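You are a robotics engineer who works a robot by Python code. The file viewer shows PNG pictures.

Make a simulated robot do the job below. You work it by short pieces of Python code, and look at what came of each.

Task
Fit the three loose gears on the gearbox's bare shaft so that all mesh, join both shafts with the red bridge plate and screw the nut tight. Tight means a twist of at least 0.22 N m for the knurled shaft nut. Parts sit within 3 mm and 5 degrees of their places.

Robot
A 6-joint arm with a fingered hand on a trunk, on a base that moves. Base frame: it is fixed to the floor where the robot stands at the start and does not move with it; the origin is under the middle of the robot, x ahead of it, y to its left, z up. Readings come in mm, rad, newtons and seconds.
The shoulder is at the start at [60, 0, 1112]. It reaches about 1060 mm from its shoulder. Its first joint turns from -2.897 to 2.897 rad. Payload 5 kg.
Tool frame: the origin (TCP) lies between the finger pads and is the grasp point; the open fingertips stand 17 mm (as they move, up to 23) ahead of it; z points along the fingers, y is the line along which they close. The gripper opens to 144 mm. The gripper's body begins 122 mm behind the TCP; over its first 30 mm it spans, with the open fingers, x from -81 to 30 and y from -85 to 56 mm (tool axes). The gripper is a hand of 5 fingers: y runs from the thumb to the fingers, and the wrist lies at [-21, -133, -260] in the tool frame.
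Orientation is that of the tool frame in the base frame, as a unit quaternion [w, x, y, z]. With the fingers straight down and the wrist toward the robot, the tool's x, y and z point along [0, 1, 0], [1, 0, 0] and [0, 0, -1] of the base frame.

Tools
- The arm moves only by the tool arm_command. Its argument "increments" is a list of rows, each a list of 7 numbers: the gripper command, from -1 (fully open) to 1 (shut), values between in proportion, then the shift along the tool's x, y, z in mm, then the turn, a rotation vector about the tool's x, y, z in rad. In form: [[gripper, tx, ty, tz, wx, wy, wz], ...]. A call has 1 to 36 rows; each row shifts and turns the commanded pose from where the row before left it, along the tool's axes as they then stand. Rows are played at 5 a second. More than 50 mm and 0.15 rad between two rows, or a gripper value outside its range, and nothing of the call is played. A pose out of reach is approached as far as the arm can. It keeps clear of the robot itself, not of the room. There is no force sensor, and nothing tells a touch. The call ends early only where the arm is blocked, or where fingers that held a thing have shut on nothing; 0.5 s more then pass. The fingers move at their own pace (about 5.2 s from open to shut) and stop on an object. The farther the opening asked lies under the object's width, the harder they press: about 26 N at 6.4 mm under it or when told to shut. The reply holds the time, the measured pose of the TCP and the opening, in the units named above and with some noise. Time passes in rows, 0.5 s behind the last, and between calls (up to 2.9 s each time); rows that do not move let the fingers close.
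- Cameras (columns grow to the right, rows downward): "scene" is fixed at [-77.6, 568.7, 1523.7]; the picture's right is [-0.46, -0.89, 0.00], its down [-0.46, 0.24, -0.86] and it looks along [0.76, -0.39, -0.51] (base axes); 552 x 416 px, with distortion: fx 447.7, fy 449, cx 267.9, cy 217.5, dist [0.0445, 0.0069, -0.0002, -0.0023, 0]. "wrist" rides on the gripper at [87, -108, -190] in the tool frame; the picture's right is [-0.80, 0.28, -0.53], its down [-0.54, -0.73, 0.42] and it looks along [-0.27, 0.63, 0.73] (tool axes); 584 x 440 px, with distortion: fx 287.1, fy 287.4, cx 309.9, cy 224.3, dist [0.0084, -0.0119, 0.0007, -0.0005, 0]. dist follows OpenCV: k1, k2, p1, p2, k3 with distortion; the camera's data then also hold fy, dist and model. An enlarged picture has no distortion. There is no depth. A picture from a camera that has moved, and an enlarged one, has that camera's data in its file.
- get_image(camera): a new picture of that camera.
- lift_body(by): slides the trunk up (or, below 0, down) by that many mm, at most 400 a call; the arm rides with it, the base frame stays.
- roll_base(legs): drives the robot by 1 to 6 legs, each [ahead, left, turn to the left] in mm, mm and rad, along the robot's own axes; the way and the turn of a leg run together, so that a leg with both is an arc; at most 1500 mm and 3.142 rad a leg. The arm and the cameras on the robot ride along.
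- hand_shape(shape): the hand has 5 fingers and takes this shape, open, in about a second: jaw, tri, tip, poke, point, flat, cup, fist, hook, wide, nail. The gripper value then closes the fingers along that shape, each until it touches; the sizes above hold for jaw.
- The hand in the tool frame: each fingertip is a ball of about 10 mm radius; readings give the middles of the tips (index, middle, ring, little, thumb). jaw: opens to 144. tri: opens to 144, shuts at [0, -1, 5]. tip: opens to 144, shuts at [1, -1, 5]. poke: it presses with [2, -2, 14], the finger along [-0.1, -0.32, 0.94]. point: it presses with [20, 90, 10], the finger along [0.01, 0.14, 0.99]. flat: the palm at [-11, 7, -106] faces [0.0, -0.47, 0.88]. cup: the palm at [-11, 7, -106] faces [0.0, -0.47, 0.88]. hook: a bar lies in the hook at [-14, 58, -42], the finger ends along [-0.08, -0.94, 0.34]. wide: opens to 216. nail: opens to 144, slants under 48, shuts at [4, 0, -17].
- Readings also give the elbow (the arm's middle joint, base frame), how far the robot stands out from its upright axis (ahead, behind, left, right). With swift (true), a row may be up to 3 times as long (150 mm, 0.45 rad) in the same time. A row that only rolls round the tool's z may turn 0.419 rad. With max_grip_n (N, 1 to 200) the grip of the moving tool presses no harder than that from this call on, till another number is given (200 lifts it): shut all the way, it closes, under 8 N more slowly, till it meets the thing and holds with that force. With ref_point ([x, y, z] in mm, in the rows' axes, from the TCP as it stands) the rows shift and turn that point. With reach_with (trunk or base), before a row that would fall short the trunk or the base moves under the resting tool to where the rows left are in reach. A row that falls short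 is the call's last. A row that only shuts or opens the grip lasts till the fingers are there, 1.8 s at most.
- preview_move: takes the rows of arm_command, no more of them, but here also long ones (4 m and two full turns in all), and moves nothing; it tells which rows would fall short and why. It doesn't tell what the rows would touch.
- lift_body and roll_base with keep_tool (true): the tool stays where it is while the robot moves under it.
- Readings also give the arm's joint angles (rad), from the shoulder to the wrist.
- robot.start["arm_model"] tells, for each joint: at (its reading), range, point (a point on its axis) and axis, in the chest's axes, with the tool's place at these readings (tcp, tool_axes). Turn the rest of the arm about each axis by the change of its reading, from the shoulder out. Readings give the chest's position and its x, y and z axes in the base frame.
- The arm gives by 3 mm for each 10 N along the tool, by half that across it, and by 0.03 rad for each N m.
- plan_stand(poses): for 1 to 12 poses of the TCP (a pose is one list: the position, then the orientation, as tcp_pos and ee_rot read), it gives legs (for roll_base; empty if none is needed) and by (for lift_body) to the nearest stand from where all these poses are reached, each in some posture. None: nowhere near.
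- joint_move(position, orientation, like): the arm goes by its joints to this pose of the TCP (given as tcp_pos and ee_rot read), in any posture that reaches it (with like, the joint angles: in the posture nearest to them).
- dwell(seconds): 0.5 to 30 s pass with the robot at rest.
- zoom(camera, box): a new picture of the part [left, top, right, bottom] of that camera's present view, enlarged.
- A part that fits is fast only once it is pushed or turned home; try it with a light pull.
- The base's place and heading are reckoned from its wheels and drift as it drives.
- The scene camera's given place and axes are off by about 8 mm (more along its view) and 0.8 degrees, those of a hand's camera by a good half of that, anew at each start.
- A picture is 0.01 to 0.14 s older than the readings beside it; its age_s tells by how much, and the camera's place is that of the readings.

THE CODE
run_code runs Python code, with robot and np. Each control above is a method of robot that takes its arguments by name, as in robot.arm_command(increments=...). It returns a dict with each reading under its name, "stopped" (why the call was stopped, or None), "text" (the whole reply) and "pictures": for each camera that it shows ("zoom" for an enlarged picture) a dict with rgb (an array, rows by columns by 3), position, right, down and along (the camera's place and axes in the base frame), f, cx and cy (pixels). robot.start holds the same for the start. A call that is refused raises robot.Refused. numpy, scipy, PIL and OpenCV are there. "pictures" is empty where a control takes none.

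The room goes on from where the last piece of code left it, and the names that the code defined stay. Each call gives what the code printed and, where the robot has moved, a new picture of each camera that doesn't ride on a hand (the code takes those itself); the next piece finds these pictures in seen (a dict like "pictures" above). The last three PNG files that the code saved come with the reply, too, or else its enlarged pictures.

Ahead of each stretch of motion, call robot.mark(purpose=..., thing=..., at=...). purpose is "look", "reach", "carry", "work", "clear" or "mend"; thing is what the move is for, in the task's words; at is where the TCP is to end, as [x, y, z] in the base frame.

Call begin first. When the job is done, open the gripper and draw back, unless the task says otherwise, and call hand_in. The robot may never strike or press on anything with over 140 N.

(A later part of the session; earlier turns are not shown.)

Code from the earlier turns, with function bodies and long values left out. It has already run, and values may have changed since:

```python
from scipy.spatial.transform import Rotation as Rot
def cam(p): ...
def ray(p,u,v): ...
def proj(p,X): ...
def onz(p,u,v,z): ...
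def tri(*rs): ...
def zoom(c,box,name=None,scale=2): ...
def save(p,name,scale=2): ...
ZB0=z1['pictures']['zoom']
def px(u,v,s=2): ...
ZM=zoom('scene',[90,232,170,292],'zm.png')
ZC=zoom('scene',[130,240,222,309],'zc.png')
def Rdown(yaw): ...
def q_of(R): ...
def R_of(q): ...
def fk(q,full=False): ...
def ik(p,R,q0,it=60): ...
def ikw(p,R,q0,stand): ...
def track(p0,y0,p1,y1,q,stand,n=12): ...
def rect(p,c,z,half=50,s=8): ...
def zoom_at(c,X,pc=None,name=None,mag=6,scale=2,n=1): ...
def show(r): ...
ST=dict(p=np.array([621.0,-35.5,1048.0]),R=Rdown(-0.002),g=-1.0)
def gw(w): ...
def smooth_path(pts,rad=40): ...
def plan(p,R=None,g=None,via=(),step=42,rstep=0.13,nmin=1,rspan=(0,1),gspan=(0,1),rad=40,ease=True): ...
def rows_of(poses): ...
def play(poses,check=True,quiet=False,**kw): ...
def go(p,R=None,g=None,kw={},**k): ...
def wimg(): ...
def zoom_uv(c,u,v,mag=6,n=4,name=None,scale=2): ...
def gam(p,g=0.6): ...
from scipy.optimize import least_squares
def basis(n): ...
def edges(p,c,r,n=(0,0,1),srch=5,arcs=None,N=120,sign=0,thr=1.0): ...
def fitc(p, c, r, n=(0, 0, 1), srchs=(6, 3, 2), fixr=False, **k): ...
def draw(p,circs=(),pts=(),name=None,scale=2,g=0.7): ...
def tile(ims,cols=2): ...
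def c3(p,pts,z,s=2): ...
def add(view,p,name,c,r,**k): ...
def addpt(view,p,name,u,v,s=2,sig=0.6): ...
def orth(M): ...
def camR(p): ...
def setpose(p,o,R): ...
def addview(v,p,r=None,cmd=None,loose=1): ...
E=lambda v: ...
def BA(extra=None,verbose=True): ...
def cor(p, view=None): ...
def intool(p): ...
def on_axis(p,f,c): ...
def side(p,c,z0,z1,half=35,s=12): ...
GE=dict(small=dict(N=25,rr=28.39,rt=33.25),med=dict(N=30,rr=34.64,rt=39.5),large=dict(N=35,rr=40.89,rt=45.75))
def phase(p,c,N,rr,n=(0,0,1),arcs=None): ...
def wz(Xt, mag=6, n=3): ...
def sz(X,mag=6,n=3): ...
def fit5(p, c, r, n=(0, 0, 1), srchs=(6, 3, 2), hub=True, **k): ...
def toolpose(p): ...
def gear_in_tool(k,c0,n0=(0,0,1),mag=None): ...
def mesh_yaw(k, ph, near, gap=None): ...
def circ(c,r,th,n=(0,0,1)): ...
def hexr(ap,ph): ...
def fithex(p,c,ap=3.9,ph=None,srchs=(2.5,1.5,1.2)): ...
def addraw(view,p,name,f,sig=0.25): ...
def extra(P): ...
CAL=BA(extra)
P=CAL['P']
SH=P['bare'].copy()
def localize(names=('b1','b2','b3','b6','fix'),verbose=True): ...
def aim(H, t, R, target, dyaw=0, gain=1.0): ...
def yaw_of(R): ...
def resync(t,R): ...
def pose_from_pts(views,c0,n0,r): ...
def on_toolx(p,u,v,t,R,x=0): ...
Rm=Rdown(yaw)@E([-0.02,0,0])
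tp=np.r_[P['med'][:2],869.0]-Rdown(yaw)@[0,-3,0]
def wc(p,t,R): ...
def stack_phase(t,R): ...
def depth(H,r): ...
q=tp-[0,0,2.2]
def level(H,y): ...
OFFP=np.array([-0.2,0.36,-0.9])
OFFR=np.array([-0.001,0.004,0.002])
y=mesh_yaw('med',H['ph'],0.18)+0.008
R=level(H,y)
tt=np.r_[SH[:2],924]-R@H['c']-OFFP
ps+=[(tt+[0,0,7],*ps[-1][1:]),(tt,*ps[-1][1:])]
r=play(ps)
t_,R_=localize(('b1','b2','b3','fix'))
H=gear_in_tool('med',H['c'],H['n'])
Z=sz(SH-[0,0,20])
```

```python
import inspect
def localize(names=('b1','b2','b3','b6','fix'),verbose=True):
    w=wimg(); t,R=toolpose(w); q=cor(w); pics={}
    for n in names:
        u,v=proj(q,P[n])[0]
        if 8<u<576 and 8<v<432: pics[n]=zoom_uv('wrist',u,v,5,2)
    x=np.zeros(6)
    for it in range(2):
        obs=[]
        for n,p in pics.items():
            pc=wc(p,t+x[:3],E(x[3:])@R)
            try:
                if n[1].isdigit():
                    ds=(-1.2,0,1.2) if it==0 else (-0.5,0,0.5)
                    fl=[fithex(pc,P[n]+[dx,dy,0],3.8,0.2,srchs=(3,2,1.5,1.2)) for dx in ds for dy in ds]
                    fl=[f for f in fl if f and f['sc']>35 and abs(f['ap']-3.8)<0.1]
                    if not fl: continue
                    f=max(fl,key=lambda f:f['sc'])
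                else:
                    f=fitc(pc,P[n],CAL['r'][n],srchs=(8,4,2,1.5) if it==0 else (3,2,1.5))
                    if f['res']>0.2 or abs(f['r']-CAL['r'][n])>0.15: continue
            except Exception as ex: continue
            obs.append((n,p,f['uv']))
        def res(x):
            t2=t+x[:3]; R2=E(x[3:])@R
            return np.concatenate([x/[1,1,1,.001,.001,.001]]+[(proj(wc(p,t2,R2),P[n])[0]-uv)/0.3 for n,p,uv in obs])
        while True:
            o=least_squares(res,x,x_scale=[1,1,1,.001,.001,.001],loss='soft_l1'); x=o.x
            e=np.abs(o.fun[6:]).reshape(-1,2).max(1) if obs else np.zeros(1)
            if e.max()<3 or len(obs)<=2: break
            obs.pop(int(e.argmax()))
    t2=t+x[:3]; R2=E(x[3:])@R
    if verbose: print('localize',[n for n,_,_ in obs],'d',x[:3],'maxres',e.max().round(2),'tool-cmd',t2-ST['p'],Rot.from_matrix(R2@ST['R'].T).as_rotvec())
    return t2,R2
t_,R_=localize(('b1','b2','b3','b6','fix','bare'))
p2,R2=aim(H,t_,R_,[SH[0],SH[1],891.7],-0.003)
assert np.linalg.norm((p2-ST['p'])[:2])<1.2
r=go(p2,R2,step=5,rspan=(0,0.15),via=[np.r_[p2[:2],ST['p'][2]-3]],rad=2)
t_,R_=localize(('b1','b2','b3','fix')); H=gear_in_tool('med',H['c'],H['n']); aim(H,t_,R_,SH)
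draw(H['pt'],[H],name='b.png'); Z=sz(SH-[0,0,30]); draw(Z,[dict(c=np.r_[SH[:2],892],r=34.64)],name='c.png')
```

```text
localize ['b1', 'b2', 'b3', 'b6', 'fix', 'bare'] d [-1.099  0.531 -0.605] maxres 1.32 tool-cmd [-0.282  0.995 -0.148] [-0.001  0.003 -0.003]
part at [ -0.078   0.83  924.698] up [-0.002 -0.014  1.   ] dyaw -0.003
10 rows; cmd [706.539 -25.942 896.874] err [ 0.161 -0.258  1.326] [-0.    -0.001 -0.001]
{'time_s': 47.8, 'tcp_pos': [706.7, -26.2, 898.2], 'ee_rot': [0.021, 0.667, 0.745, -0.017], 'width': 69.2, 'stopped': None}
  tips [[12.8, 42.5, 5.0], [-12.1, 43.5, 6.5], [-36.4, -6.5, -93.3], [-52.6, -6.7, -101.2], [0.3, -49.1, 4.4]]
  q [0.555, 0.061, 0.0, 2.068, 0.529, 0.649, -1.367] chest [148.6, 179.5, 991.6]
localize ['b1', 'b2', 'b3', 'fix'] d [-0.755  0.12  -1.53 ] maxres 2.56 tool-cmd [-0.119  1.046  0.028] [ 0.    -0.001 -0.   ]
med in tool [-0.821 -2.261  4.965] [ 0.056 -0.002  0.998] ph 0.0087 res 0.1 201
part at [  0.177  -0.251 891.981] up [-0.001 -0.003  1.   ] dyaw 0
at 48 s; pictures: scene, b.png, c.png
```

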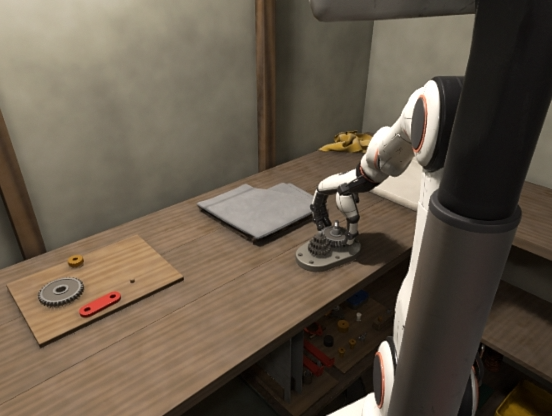

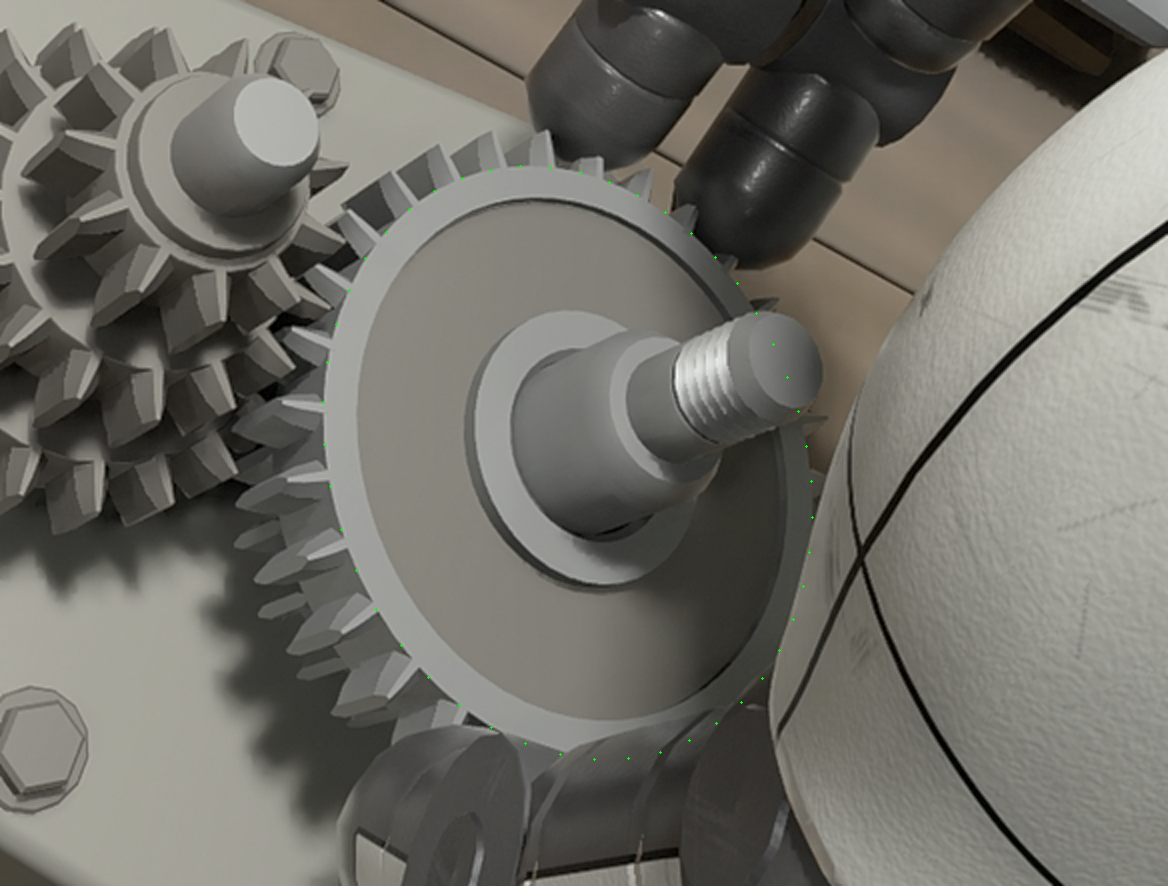

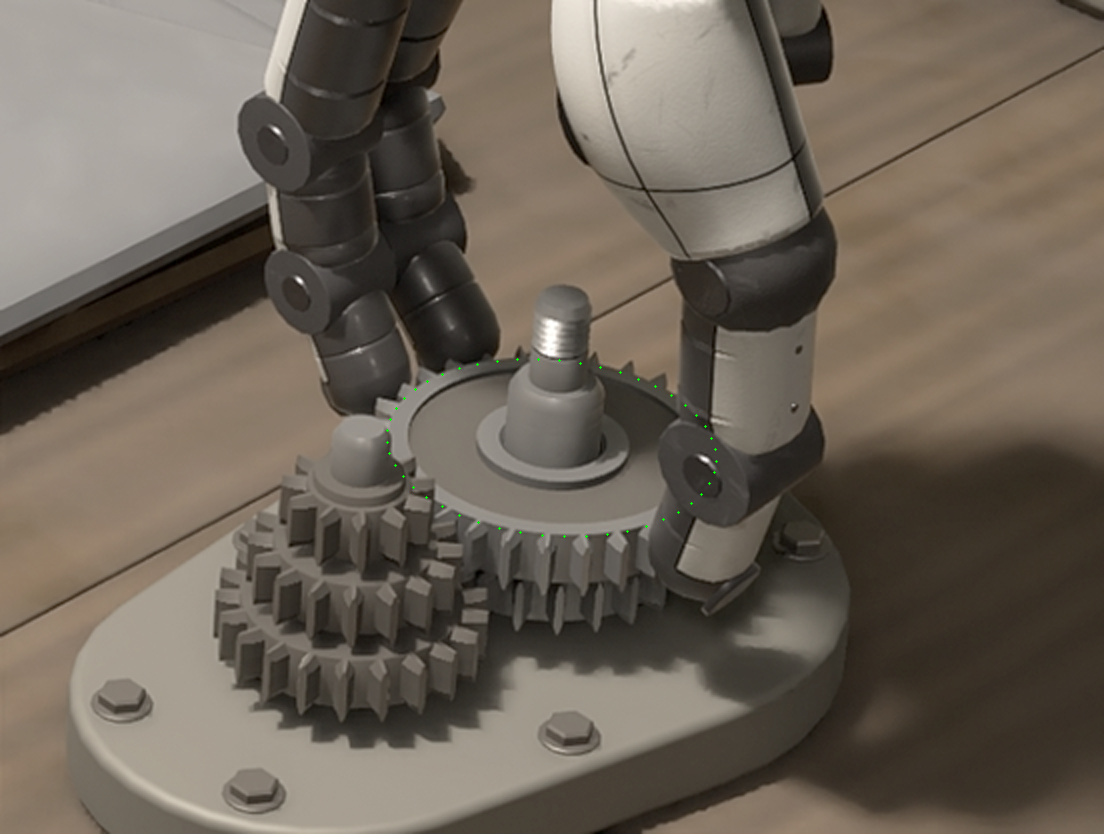

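```python
p0=ST['p'].copy()
robot.mark(purpose='clear',thing='middle gear',at=p0.tolist())
r=play([(p0,ST['R'],gw(92))])
Z=sz(SH-[0,0,30]); f=fitc(Z,np.r_[SH[:2],892.9],16.02,srchs=(4,2,1.5),sign=-1,arcs=[(50,230)]); hub=on_axis(Z,f,SH); print('hub',hub)
assert abs(hub[0]-893)<0.8 and not r['stopped']
yaw=0.015+2*np.pi/35; Rm=Rdown(yaw)@E([-0.025,0,0])
tp=np.r_[P['large'][:2],868.7]-Rdown(yaw)@[0.4,-2.5,0]
robot.mark(purpose='reach',thing='large gear',at=tp.tolist())
ps=plan(tp+[0,0,10],Rm,gw(109),via=[[p0[0],p0[1],985],[tp[0]-4,tp[1]-15,950]],rspan=(0.15,0.85),gspan=(0.0,0.5),rad=35,step=45)
ps[-1]=(tp+[0,0,8],Rm,gw(109)); ps+=[(tp+[0,0,2.5],Rm,gw(109)),(tp,Rm,gw(109))]
r=play(ps)
H=gear_in_tool('large',[0,-3,4]); depth(H,r); draw(H['pt'],[H],name='b.png'); Z=sz(P['large']); save(gam(Z),'c.png')
W6=wimg(); save(W6,'a.png')
```

```text
1 rows; cmd [706.539 -25.942 896.874] err [ 0.561  0.342 -0.374] [ 0.    -0.004 -0.001]
{'time_s': 49.3, 'tcp_pos': [707.1, -25.6, 896.5], 'ee_rot': [0.022, 0.667, 0.745, -0.016], 'width': 91.0, 'stopped': None}
  tips [[13.5, 55.1, 6.7], [-12.8, 56.1, 5.8], [-34.8, -9.5, -79.7], [-52.1, -12.3, -88.8], [0.4, -57.5, 3.2]]
  q [0.557, 0.065, 0.0, 2.066, 0.532, 0.649, -1.37] chest [148.6, 179.4, 991.6]
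hub (np.float64(893.36), np.float64(15.99), 0.32)
22 rows; cmd [834.685 617.207 868.7  ] err [1.715 0.693 0.7  ] [-0.004  0.003 -0.003]
{'time_s': 54.0, 'tcp_pos': [836.4, 617.9, 869.4], 'ee_rot': [0.008, 0.636, 0.771, 0.007], 'width': 109.0, 'stopped': None}
  tips [[12.0, 64.4, 6.0], [-11.5, 64.2, 6.0], [-34.9, -10.1, -79.2], [-52.1, -12.3, -88.8], [0.0, -66.8, 4.3]]
  q [-0.67, 0.625, 0.0, 1.358, -0.709, 0.712, 0.644] chest [149.5, 181.5, 992.1]
large in tool [-1.224 -4.614  4.434] [ 0.004 -0.024  1.   ] ph 0.1257 res 0.11 203
tips (under top, radius) [(-0.0, 70.3), (-0.1, 69.6), (1.4, 62.2)]
at 54 s; pictures: scene, b.png, c.png, a.png
```

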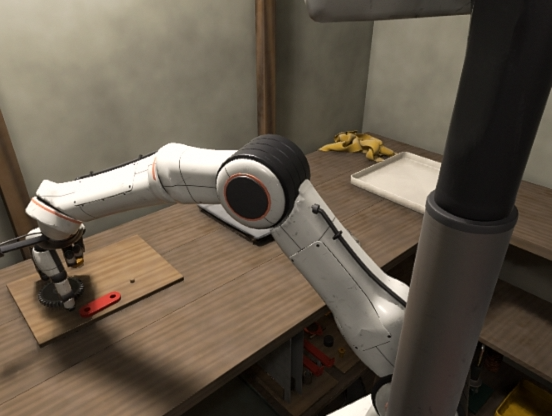

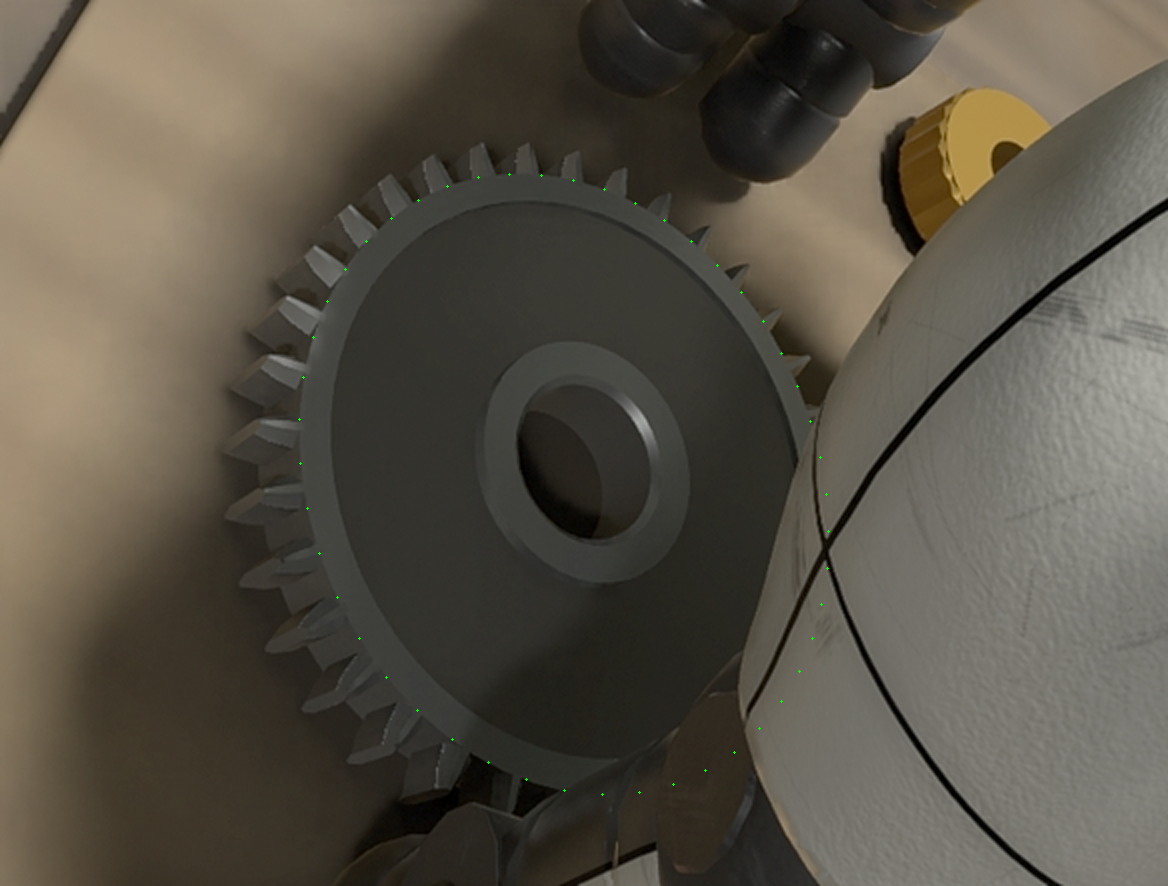

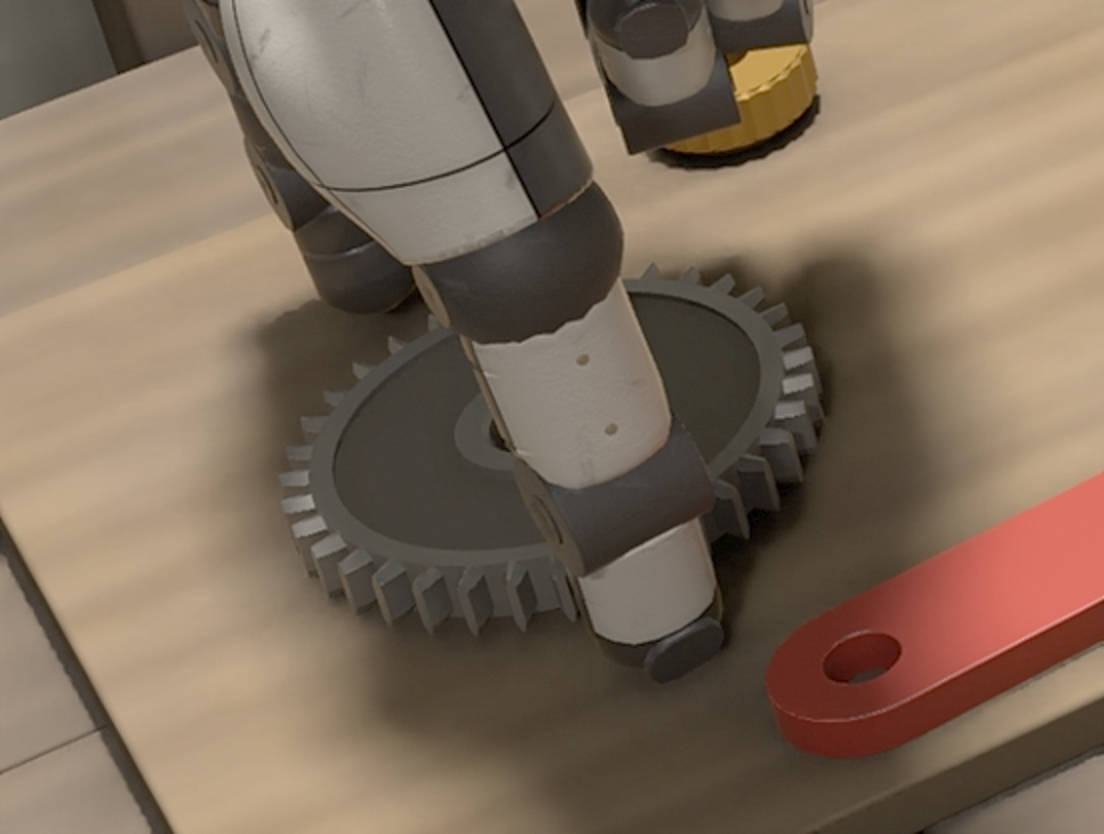

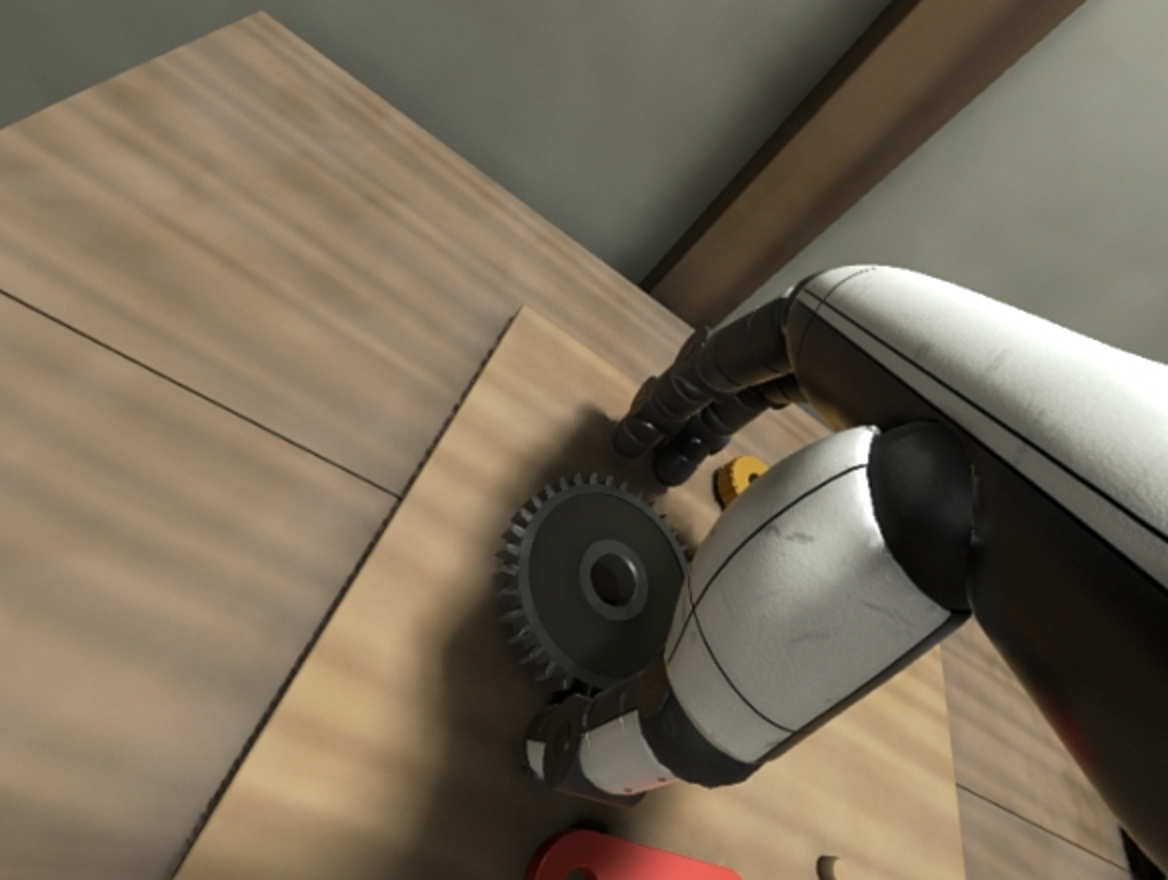

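```python
q=tp+Rdown(yaw)@[-1.3,-1.0,3.0]
r=play([(q,Rm,gw(101)),(q,Rm,gw(78)),(q,Rm,gw(78))],max_grip_n=13)
H=gear_in_tool('large',H['c']+[1.3,1,-1],H['n']); depth(H,r)
assert not r['stopped'] and r['width']>80
robot.mark(purpose='carry',thing='large gear',at=[SH[0]+3,SH[1],910])
r=go(q+[0,0,27],step=10)
H=gear_in_tool('large',H['c'],H['n']); depth(H,r); draw(H['pt'],[H],name='b.png')
```

```text
3 rows; cmd [833.955 615.738 865.7  ] err [0.345 1.162 3.7  ] [ 0.002  0.014 -0.002]
{'time_s': 55.5, 'tcp_pos': [834.3, 616.9, 869.4], 'ee_rot': [0.002, 0.636, 0.772, 0.006], 'width': 84.5, 'stopped': None}
  tips [[13.6, 51.1, 5.9], [-11.6, 50.9, 4.7], [-35.7, -7.7, -92.3], [-51.8, -7.9, -100.7], [0.5, -53.9, 3.9]]
  q [-0.667, 0.625, 0.0, 1.356, -0.682, 0.716, 0.616] chest [148.1, 180.5, 991.4]
large in tool [-0.101 -1.085  4.695] [-0.002 -0.01   1.   ] ph 0.1361 res 0.09 202
tips (under top, radius) [(0.7, 54.0), (-0.5, 53.2), (-0.3, 52.8)]
6 rows; cmd [833.955 615.738 892.7  ] err [ 0.345  0.962 -0.8  ] [ 0.     0.002 -0.005]
{'time_s': 56.9, 'tcp_pos': [834.3, 616.7, 891.9], 'ee_rot': [0.007, 0.637, 0.771, 0.009], 'width': 74.8, 'stopped': 'stopped in row 6: the held thing left the tool; the commanded pose is now the measured one'}
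  tips [[12.5, 48.6, 6.3], [-11.9, 49.9, 5.6], [-34.7, -8.6, -83.8], [-52.8, -11.1, -91.8], [-0.7, -49.2, 3.9]]
  q [-0.668, 0.599, 0.0, 1.346, -0.686, 0.749, 0.595] chest [148.8, 180.8, 992.9]
STOPPED time_s: 56.9
tcp_pos: [834.3, 616.7, 891.9]
ee_rot: [0.007, 0.637, 0.771, 0.009]
width: 74.8
shape: tri
fingertips: [[12.5, 48.6, 6.3], [-11.9, 49.9, 5.6], [-34.7, -8.6, -83.8], [-52.8, -11.1, -91.8], [-0.7, -49.2, 3.9]]
joint angles: [-0.668, 0.599, 0.0, 1.346, -0.686, 0.749, 0.595]
elbow: [389.4, 324.4, 1262.5]
joints allow a turn about the tool's z of: [1.047, -1.571]
trunk travel left (down, up): [-401.0, 189.0]
robot x, y, heading: [150.1, 178.9, -0.003]
stands out: [785.0, 319.0, 517.0, 319.0]
chest position: [148.8, 180.8, 992.9]
chest axes: [[1.0, -0.002, -0.0012], [0.002, 1.0, -0.0016], [0.0012, 0.0016, 1.0]]
stopped in row 6: the held thing left the tool; the commanded pose is now the measured one
large in tool [-1.288  0.898 10.76 ] [-0.031  0.009  0.999] ph 0.178 res 0.92 57
tips (under top, radius) [(-4.5, 49.7), (-4.4, 50.2), (-7.3, 50.0)]
at 57 s; pictures: scene, b.png
```

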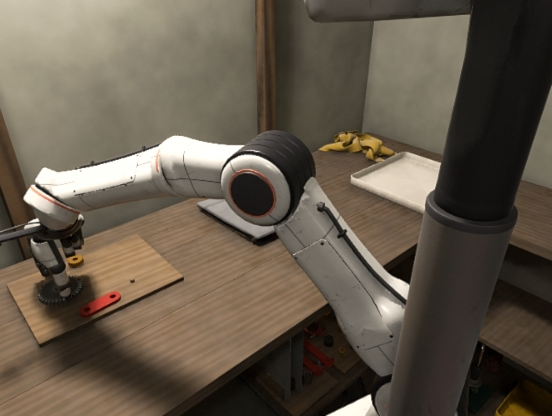

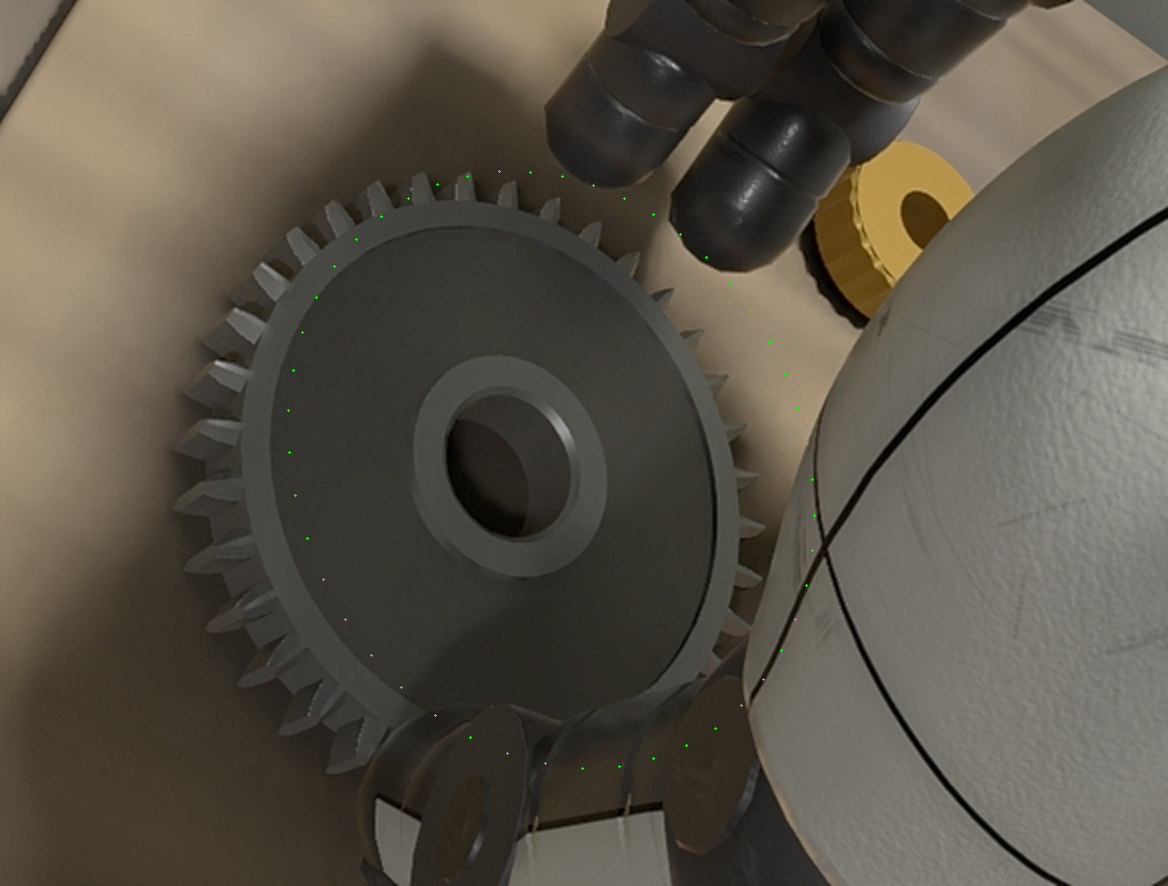

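```python
pv=robot.preview_move(increments=[[ST['g'],0,0,0,0,0,0]]); ft=np.array(pv['fingertips at the last pose, as now bent (base frame)'])
tc,Rc=toolpose(H['p']); tprev=(ft-(Rc@np.array(r['fingertips']).T).T).mean(0); print(tc,r['tcp_pos'],tprev)
t_=np.mean([tc,r['tcp_pos'],tprev],0); ST['p']=t_.copy(); ST['R']=Rc
H=gear_in_tool('large',Rc.T@(P['large']+[1.5,0,0]-t_),[0,-0.02,1]); GL=t_+Rc@H['c']; print(GL,-Rc@H['n'])
Z=sz(P['large']); f=fitc(Z,np.r_[GL[:2],864.4],40.89,srchs=(5,3,2),sign=-1); print(f['c'],f['r'],f['res'])
ZK=zoom_uv('scene',52,335); save(gam(ZK),'a.png')
q6=cor(W6); print('far left',onz(q6,*px(524,305),851.4),'front left',onz(cor(ZB0),*px(140,820),851.4), 'c1',onz(cor(ZC),*px(640,441),851.4),'c2',onz(cor(ZM),*px(652,35),851.4))
draw(H['pt'],[H],name='b.png')
```

```text
[835.998 616.082 891.206] [834.3, 616.7, 891.9] [834.839 615.549 891.264]
large in tool [ 3.564 -1.65  26.146] [-0.002  0.008  1.   ] ph 0.0194 res 0.54 91
[833.389 619.357 865.27 ] [-0.033 -0.002  0.999]
[832.38  620.623 864.4  ] 41.17832866340839 0.39263102800762656
far left [925.855 723.465 851.4  ] front left [694.199 670.659 851.4  ] c1 [765.968 360.491 851.4  ] c2 [998.178 413.484 851.4  ]
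at 57 s; pictures: scene, a.png, b.png
```

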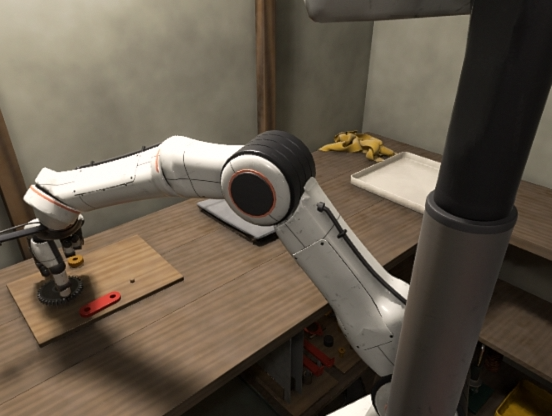

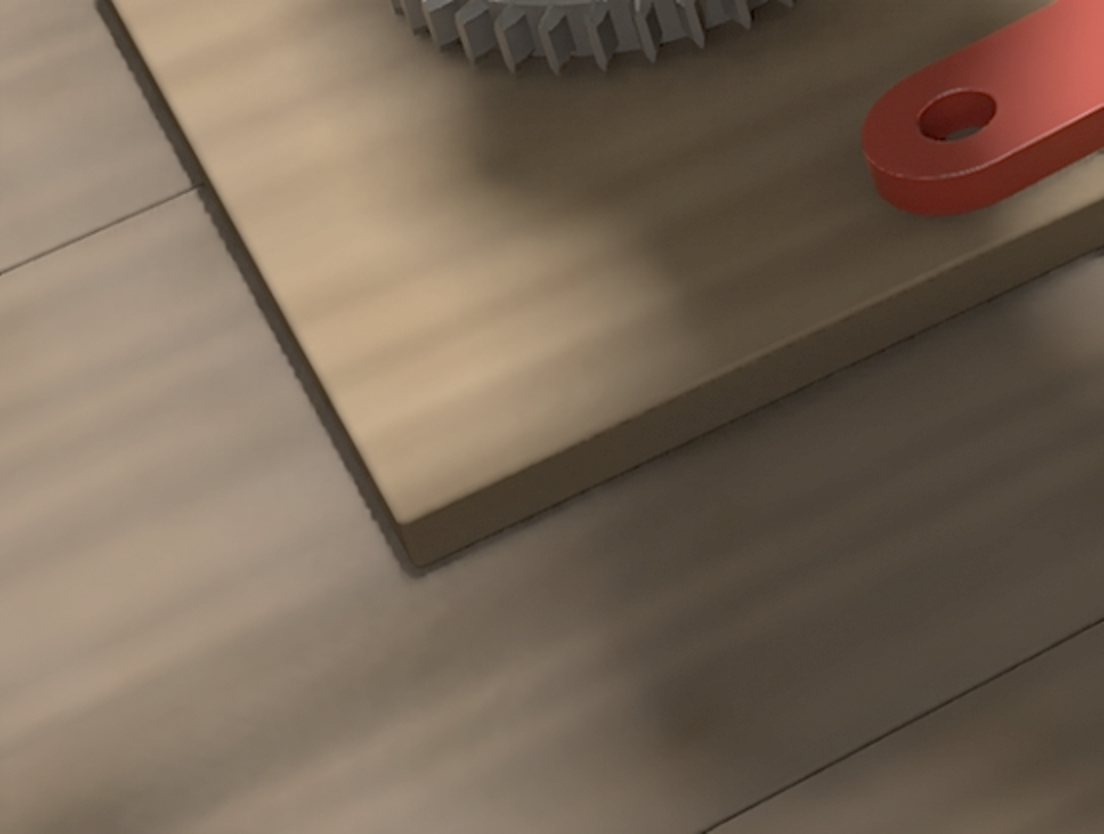

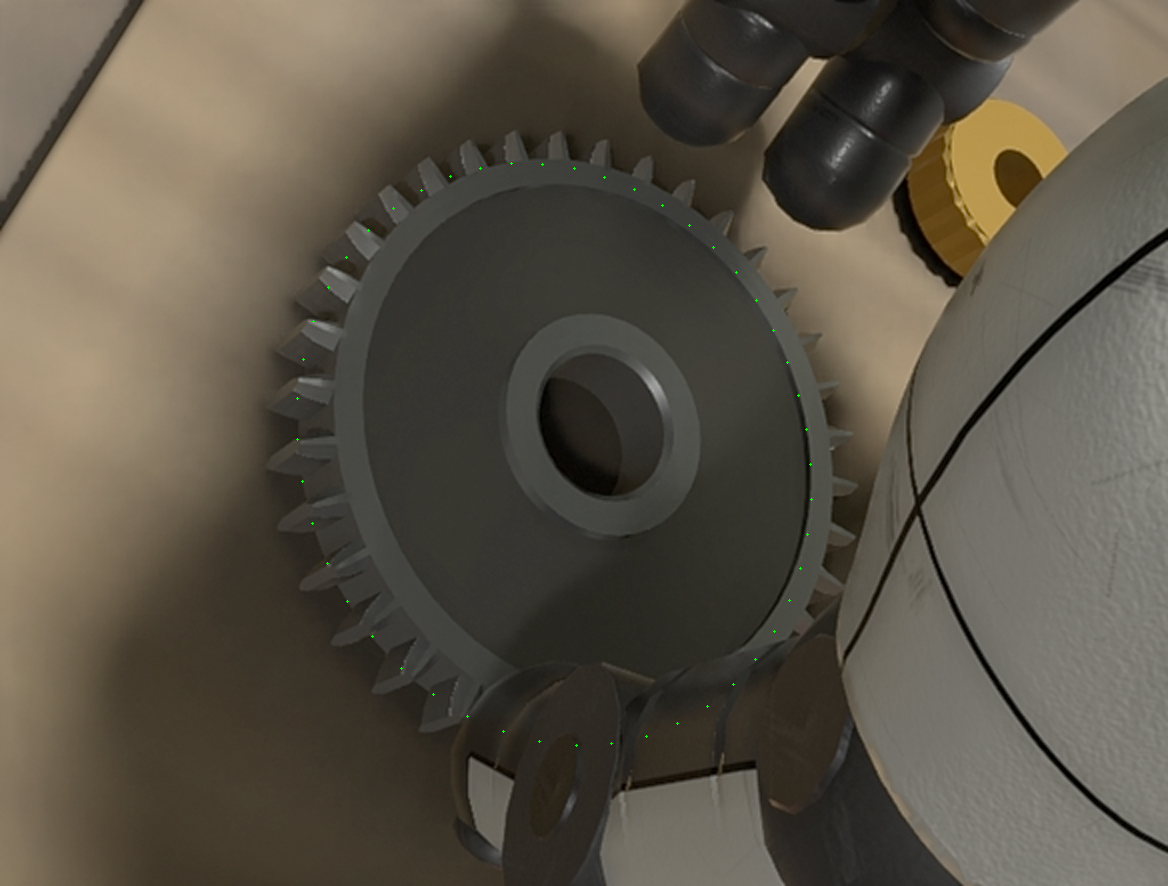

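```python
def gear_in_tool(k,c0,n0=(0,0,1),mag=None):
    G_=GE[k]; c0=np.array(c0,float); p=wz(c0,mag or {'small':4,'med':3.4,'large':3.2}[k]); pt=intool(p); best=None
    for dx,dy in [(0,0)]+[(a,b) for a in (-2.5,0,2.5,-5,5) for b in (-2.5,0,2.5,-5,5)]:
        try:
            f=fitc(pt,c0+[dx,dy,0],G_['rr'],n0,srchs=(8,5,3,2),fixr=True); f=fit5(pt,f['c'],G_['rr'],n0,srchs=(4,3,2))
        except Exception: continue
        if best is None or f['N']/(f['res']+.1)>best['N']/(best['res']+.1): best=f
        if best['res']<0.15 and best['N']>170: break
    f=best; f['ph']=phase(pt,f['c'],G_['N'],G_['rr'],f['n']); f['pt']=pt; f['p']=p
    print(k,'in tool',f['c'],f['n'],'ph',round(f['ph'],4),'res',round(f['res'],2),f['N']); return f
H=gear_in_tool('large',[0.5,-0.5,26.8],[0,-0.02,1]); GL=t_+Rc@H['c']; print(GL,-Rc@H['n'], (yaw_of(Rc)+np.pi/2-H['ph'])%(2*np.pi/35))
FL=onz(cor(ZK),*px(402,525),851.4); print(FL, tri(ray(cor(ZK),*px(418,568)),(FL,np.array([0,0,1.]))))
draw(H['pt'],[H],name='b.png',scale=1.5)
```

```text
large in tool [ 0.067  2.102 26.212] [ 0.002 -0.025  1.   ] ph 0.1496 res 0.09 217
[837.737 616.638 865.304] [0.001 0.001 1.   ] 0.17650942990459817
[694.086 670.937 851.4  ] (array([694.089, 670.916, 841.563]), [0.020939836133305526, 0.020939836133538618])
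at 57 s; pictures: b.png
```

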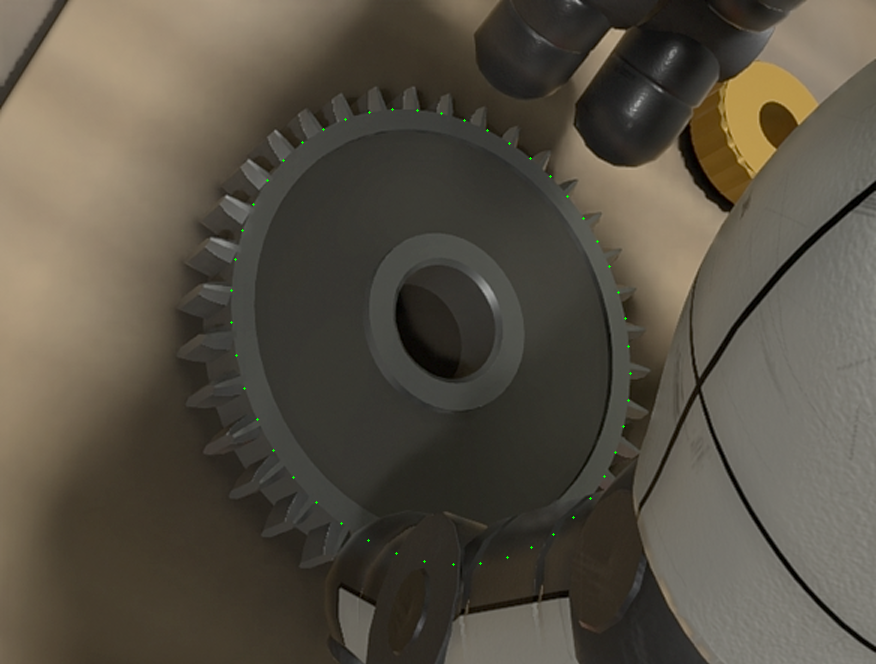

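```python
e1=np.array([0.975,0.2226,0]); e2=np.array([-0.2226,0.975,0])
yaw=0.1765+2*np.pi/35; Rm=Rdown(yaw)@E([-0.012,0,0])
tp=GL+[0,0,4.0]-Rdown(yaw)@[0,0,0]
robot.mark(purpose='mend',thing='large gear',at=tp.tolist())
mid=np.r_[tp[:2],ST['p'][2]-4]
ps=plan(mid,Rm,gw(106),nmin=4,gspan=(0,0.15)); ps+=[(tp+[0,0,d],Rm,gw(106)) for d in (15,10,5,1.5,0)]
r=play(ps)
H=gear_in_tool('large',[0,0,4],[0,-0.01,1]); depth(H,r)
assert not r['stopped'] and np.linalg.norm(H['c'][:2])<2.5 and H['c'][2]<5.3
r=play([(tp,Rm,gw(82))],max_grip_n=8)
H=gear_in_tool('large',H['c'],H['n']); depth(H,r)
C=FL+26*e1-20*e2; C[2]=tp[2]+0.3; V=FL+100*e1-22*e2; V[2]=C[2]
robot.mark(purpose='mend',thing='large gear',at=C.tolist())
RC=Rdown(1.06)@E([-0.012,0,0])
r=go(C,RC,via=[V],step=14,rstep=0.08,rad=30)
H=gear_in_tool('large',H['c'],H['n']); depth(H,r); draw(H['pt'],[H],name='b.png'); Z=sz(C-[0,0,10]); save(gam(Z),'c.png')
```

```text
9 rows; cmd [837.737 616.638 869.304] err [ 0.363 -0.938 -0.804] [ 0.003  0.001 -0.003]
{'time_s': 59.9, 'tcp_pos': [838.1, 615.7, 868.5], 'ee_rot': [0.002, 0.572, 0.82, 0.006], 'width': 105.3, 'stopped': None}
  tips [[11.8, 62.1, 5.7], [-11.9, 62.4, 6.5], [-35.1, -9.9, -79.1], [-52.3, -12.4, -88.1], [0.8, -64.8, 4.4]]
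  q [-0.628, 0.614, 0.0, 1.372, -0.483, 0.621, 0.342] chest [148.8, 180.8, 992.9]
large in tool [0.676 0.607 4.182] [-0.002 -0.012  1.   ] ph 0.1302 res 0.09 213
tips (under top, radius) [(0.8, 62.5), (1.6, 63.1), (1.0, 65.4)]
1 rows; cmd [837.737 616.638 869.304] err [ 0.263 -1.038 -0.304] [ 0.003  0.004 -0.005]
{'time_s': 61.4, 'tcp_pos': [838.0, 615.6, 869.0], 'ee_rot': [0.001, 0.573, 0.82, 0.005], 'width': 85.4, 'stopped': None}
  tips [[11.2, 51.9, 5.9], [-12.4, 50.6, 6.4], [-34.3, -9.5, -85.3], [-51.0, -10.0, -94.2], [0.3, -55.2, 4.1]]
  q [-0.627, 0.616, 0.0, 1.368, -0.48, 0.628, 0.337] chest [148.7, 180.7, 992.9]
large in tool [ 0.835 -0.772  4.615] [-0.002 -0.008  1.   ] ph 0.1242 res 0.1 210
tips (under top, radius) [(0.8, 53.7), (1.4, 53.1), (-0.1, 54.4)]
13 rows; cmd [723.888 657.224 869.604] err [ 0.312 -0.424  0.996] [-0.002 -0.001 -0.003]
{'time_s': 64.4, 'tcp_pos': [724.2, 656.8, 870.6], 'ee_rot': [0.002, 0.254, 0.967, 0.005], 'width': 83.6, 'stopped': None}
  tips [[12.6, 53.7, 6.1], [-12.3, 51.7, 5.6], [-35.4, -6.0, -93.1], [-51.9, -8.4, -100.4], [0.3, -53.7, 3.5]]
  q [-0.641, 0.485, 0.0, 1.573, 0.361, 0.607, -0.953] chest [148.7, 180.8, 992.8]
large in tool [ 0.845 -0.317  4.684] [ 0.005 -0.012  1.   ] ph 0.1257 res 0.11 212
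tips (under top, radius) [(0.8, 55.3), (0.2, 53.7), (-0.5, 53.4)]
at 64 s; pictures: scene, b.png, c.png
```

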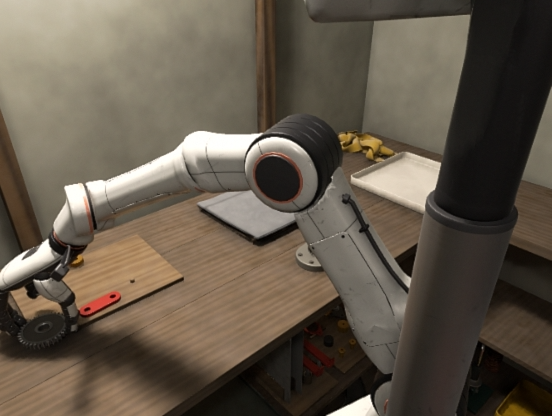

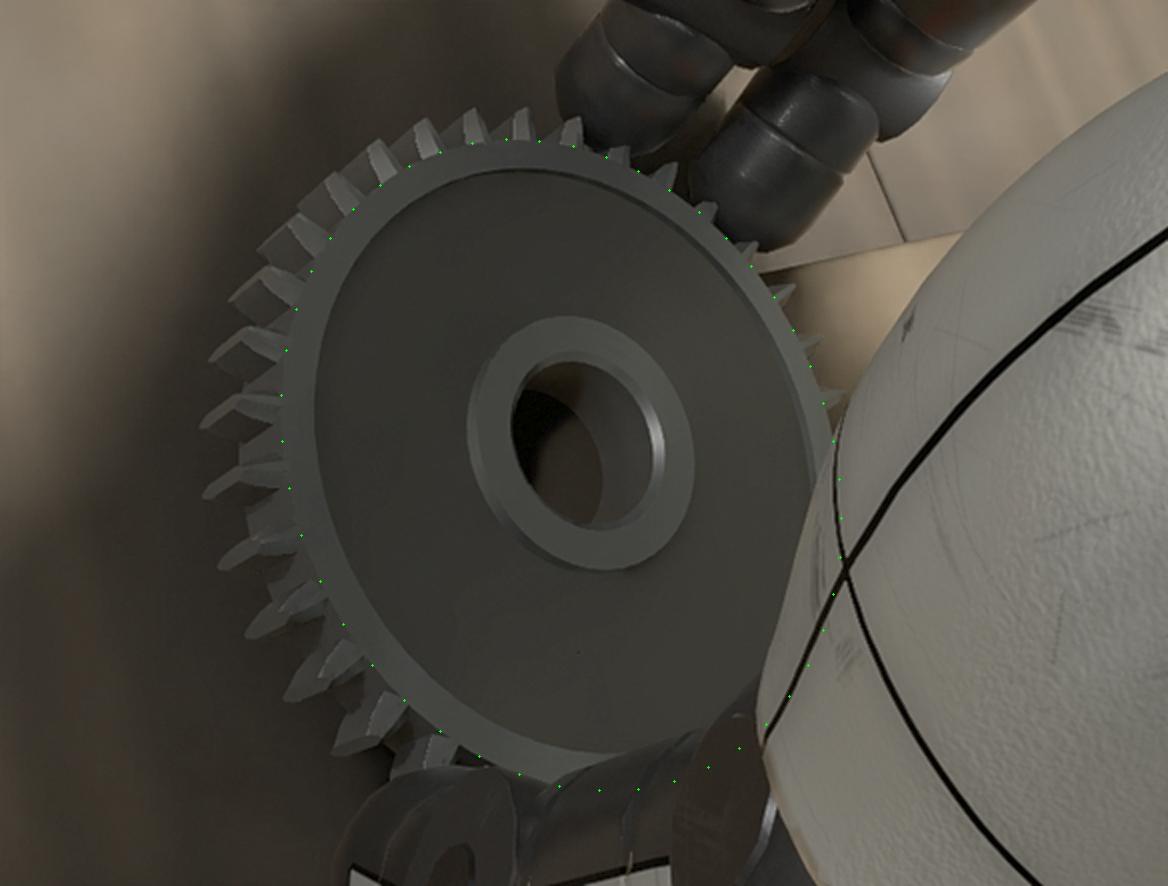

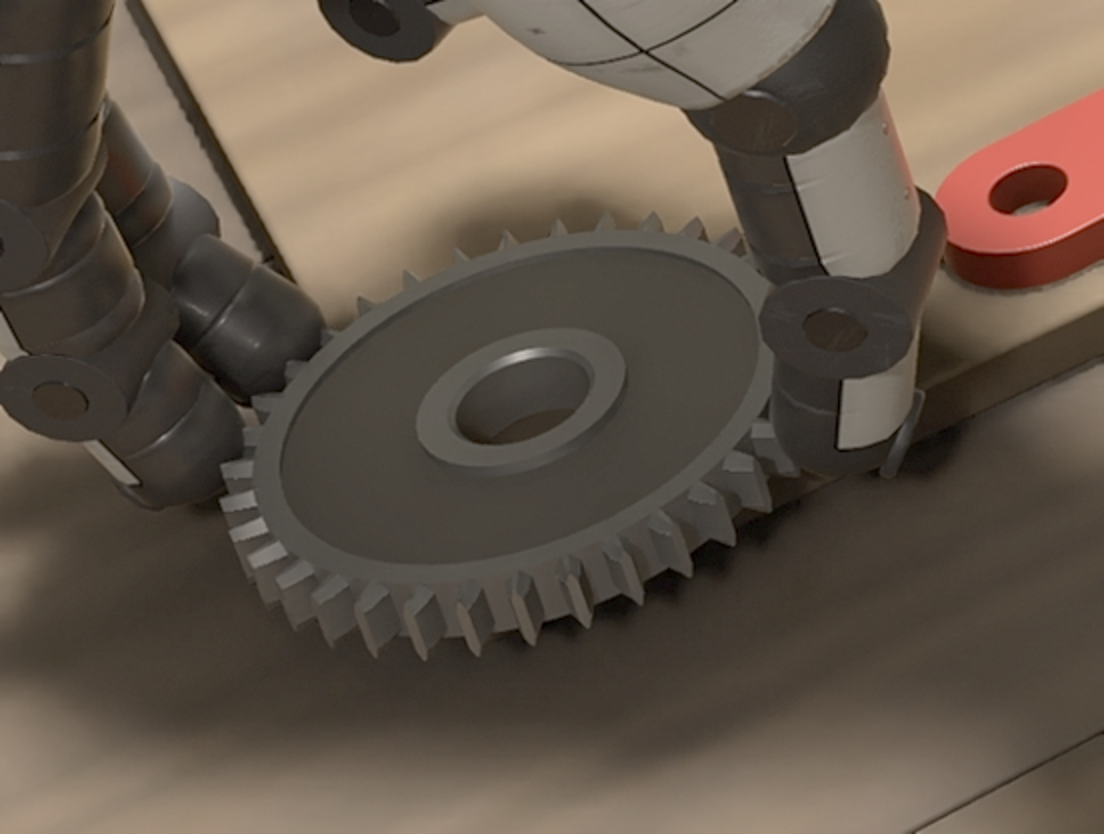

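```python
q=C+Rdown(1.06)@[0.6,0,5.5]
robot.mark(purpose='mend',thing='large gear',at=q.tolist())
r=play([(C,RC,gw(98)),((C+q)/2,RC,gw(98)),(q,RC,gw(98)),(q,RC,gw(98)),(q,RC,gw(76)),(q,RC,gw(76))],max_grip_n=18)
H=gear_in_tool('large',H['c']-[0.6,0,5.5],H['n']); depth(H,r)
assert not r['stopped'] and r['width']>80 and H['c'][2]<1.5
robot.mark(purpose='carry',thing='large gear',at=[SH[0],SH[1],906])
r=go(q+[0,0,36],step=14)
H=gear_in_tool('large',H['c'],H['n']); depth(H,r); draw(H['pt'],[H],name='b.png')
```

```text
6 rows; cmd [723.364 657.518 864.104] err [ 0.836  0.382 -1.804] [-0.002 -0.001 -0.003]
{'time_s': 67.6, 'tcp_pos': [724.2, 657.9, 862.3], 'ee_rot': [0.002, 0.254, 0.967, 0.005], 'width': 83.6, 'stopped': None}
  tips [[12.7, 52.9, 6.4], [-13.7, 52.2, 5.3], [-34.9, -9.4, -90.2], [-51.6, -8.9, -98.3], [-0.2, -52.9, 3.9]]
  q [-0.642, 0.492, 0.0, 1.576, 0.368, 0.6, -0.955] chest [148.7, 180.7, 992.9]
large in tool [ 0.531  0.517 -0.244] [ 0.003 -0.011  1.   ] ph 0.1242 res 0.1 196
tips (under top, radius) [(6.1, 53.8), (4.9, 53.7), (4.7, 53.4)]
4 rows; cmd [723.364 657.518 900.104] err [ 0.736 -0.418  1.196] [-0.002 -0.001 -0.003]
{'time_s': 68.9, 'tcp_pos': [724.1, 657.1, 901.3], 'ee_rot': [0.002, 0.254, 0.967, 0.005], 'width': 83.5, 'stopped': None}
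  tips [[12.7, 52.9, 6.4], [-13.7, 52.2, 5.3], [-34.5, -6.0, -93.5], [-52.7, -6.8, -100.2], [-0.4, -53.0, 4.5]]
  q [-0.641, 0.456, 0.0, 1.536, 0.29, 0.679, -0.908] chest [148.8, 181.0, 992.8]
large in tool [0.584 0.462 0.23 ] [ 0.018 -0.009  1.   ] ph 0.1242 res 0.09 202
tips (under top, radius) [(5.9, 53.8), (4.3, 53.7), (4.7, 53.4)]
at 69 s; pictures: scene, b.png
```

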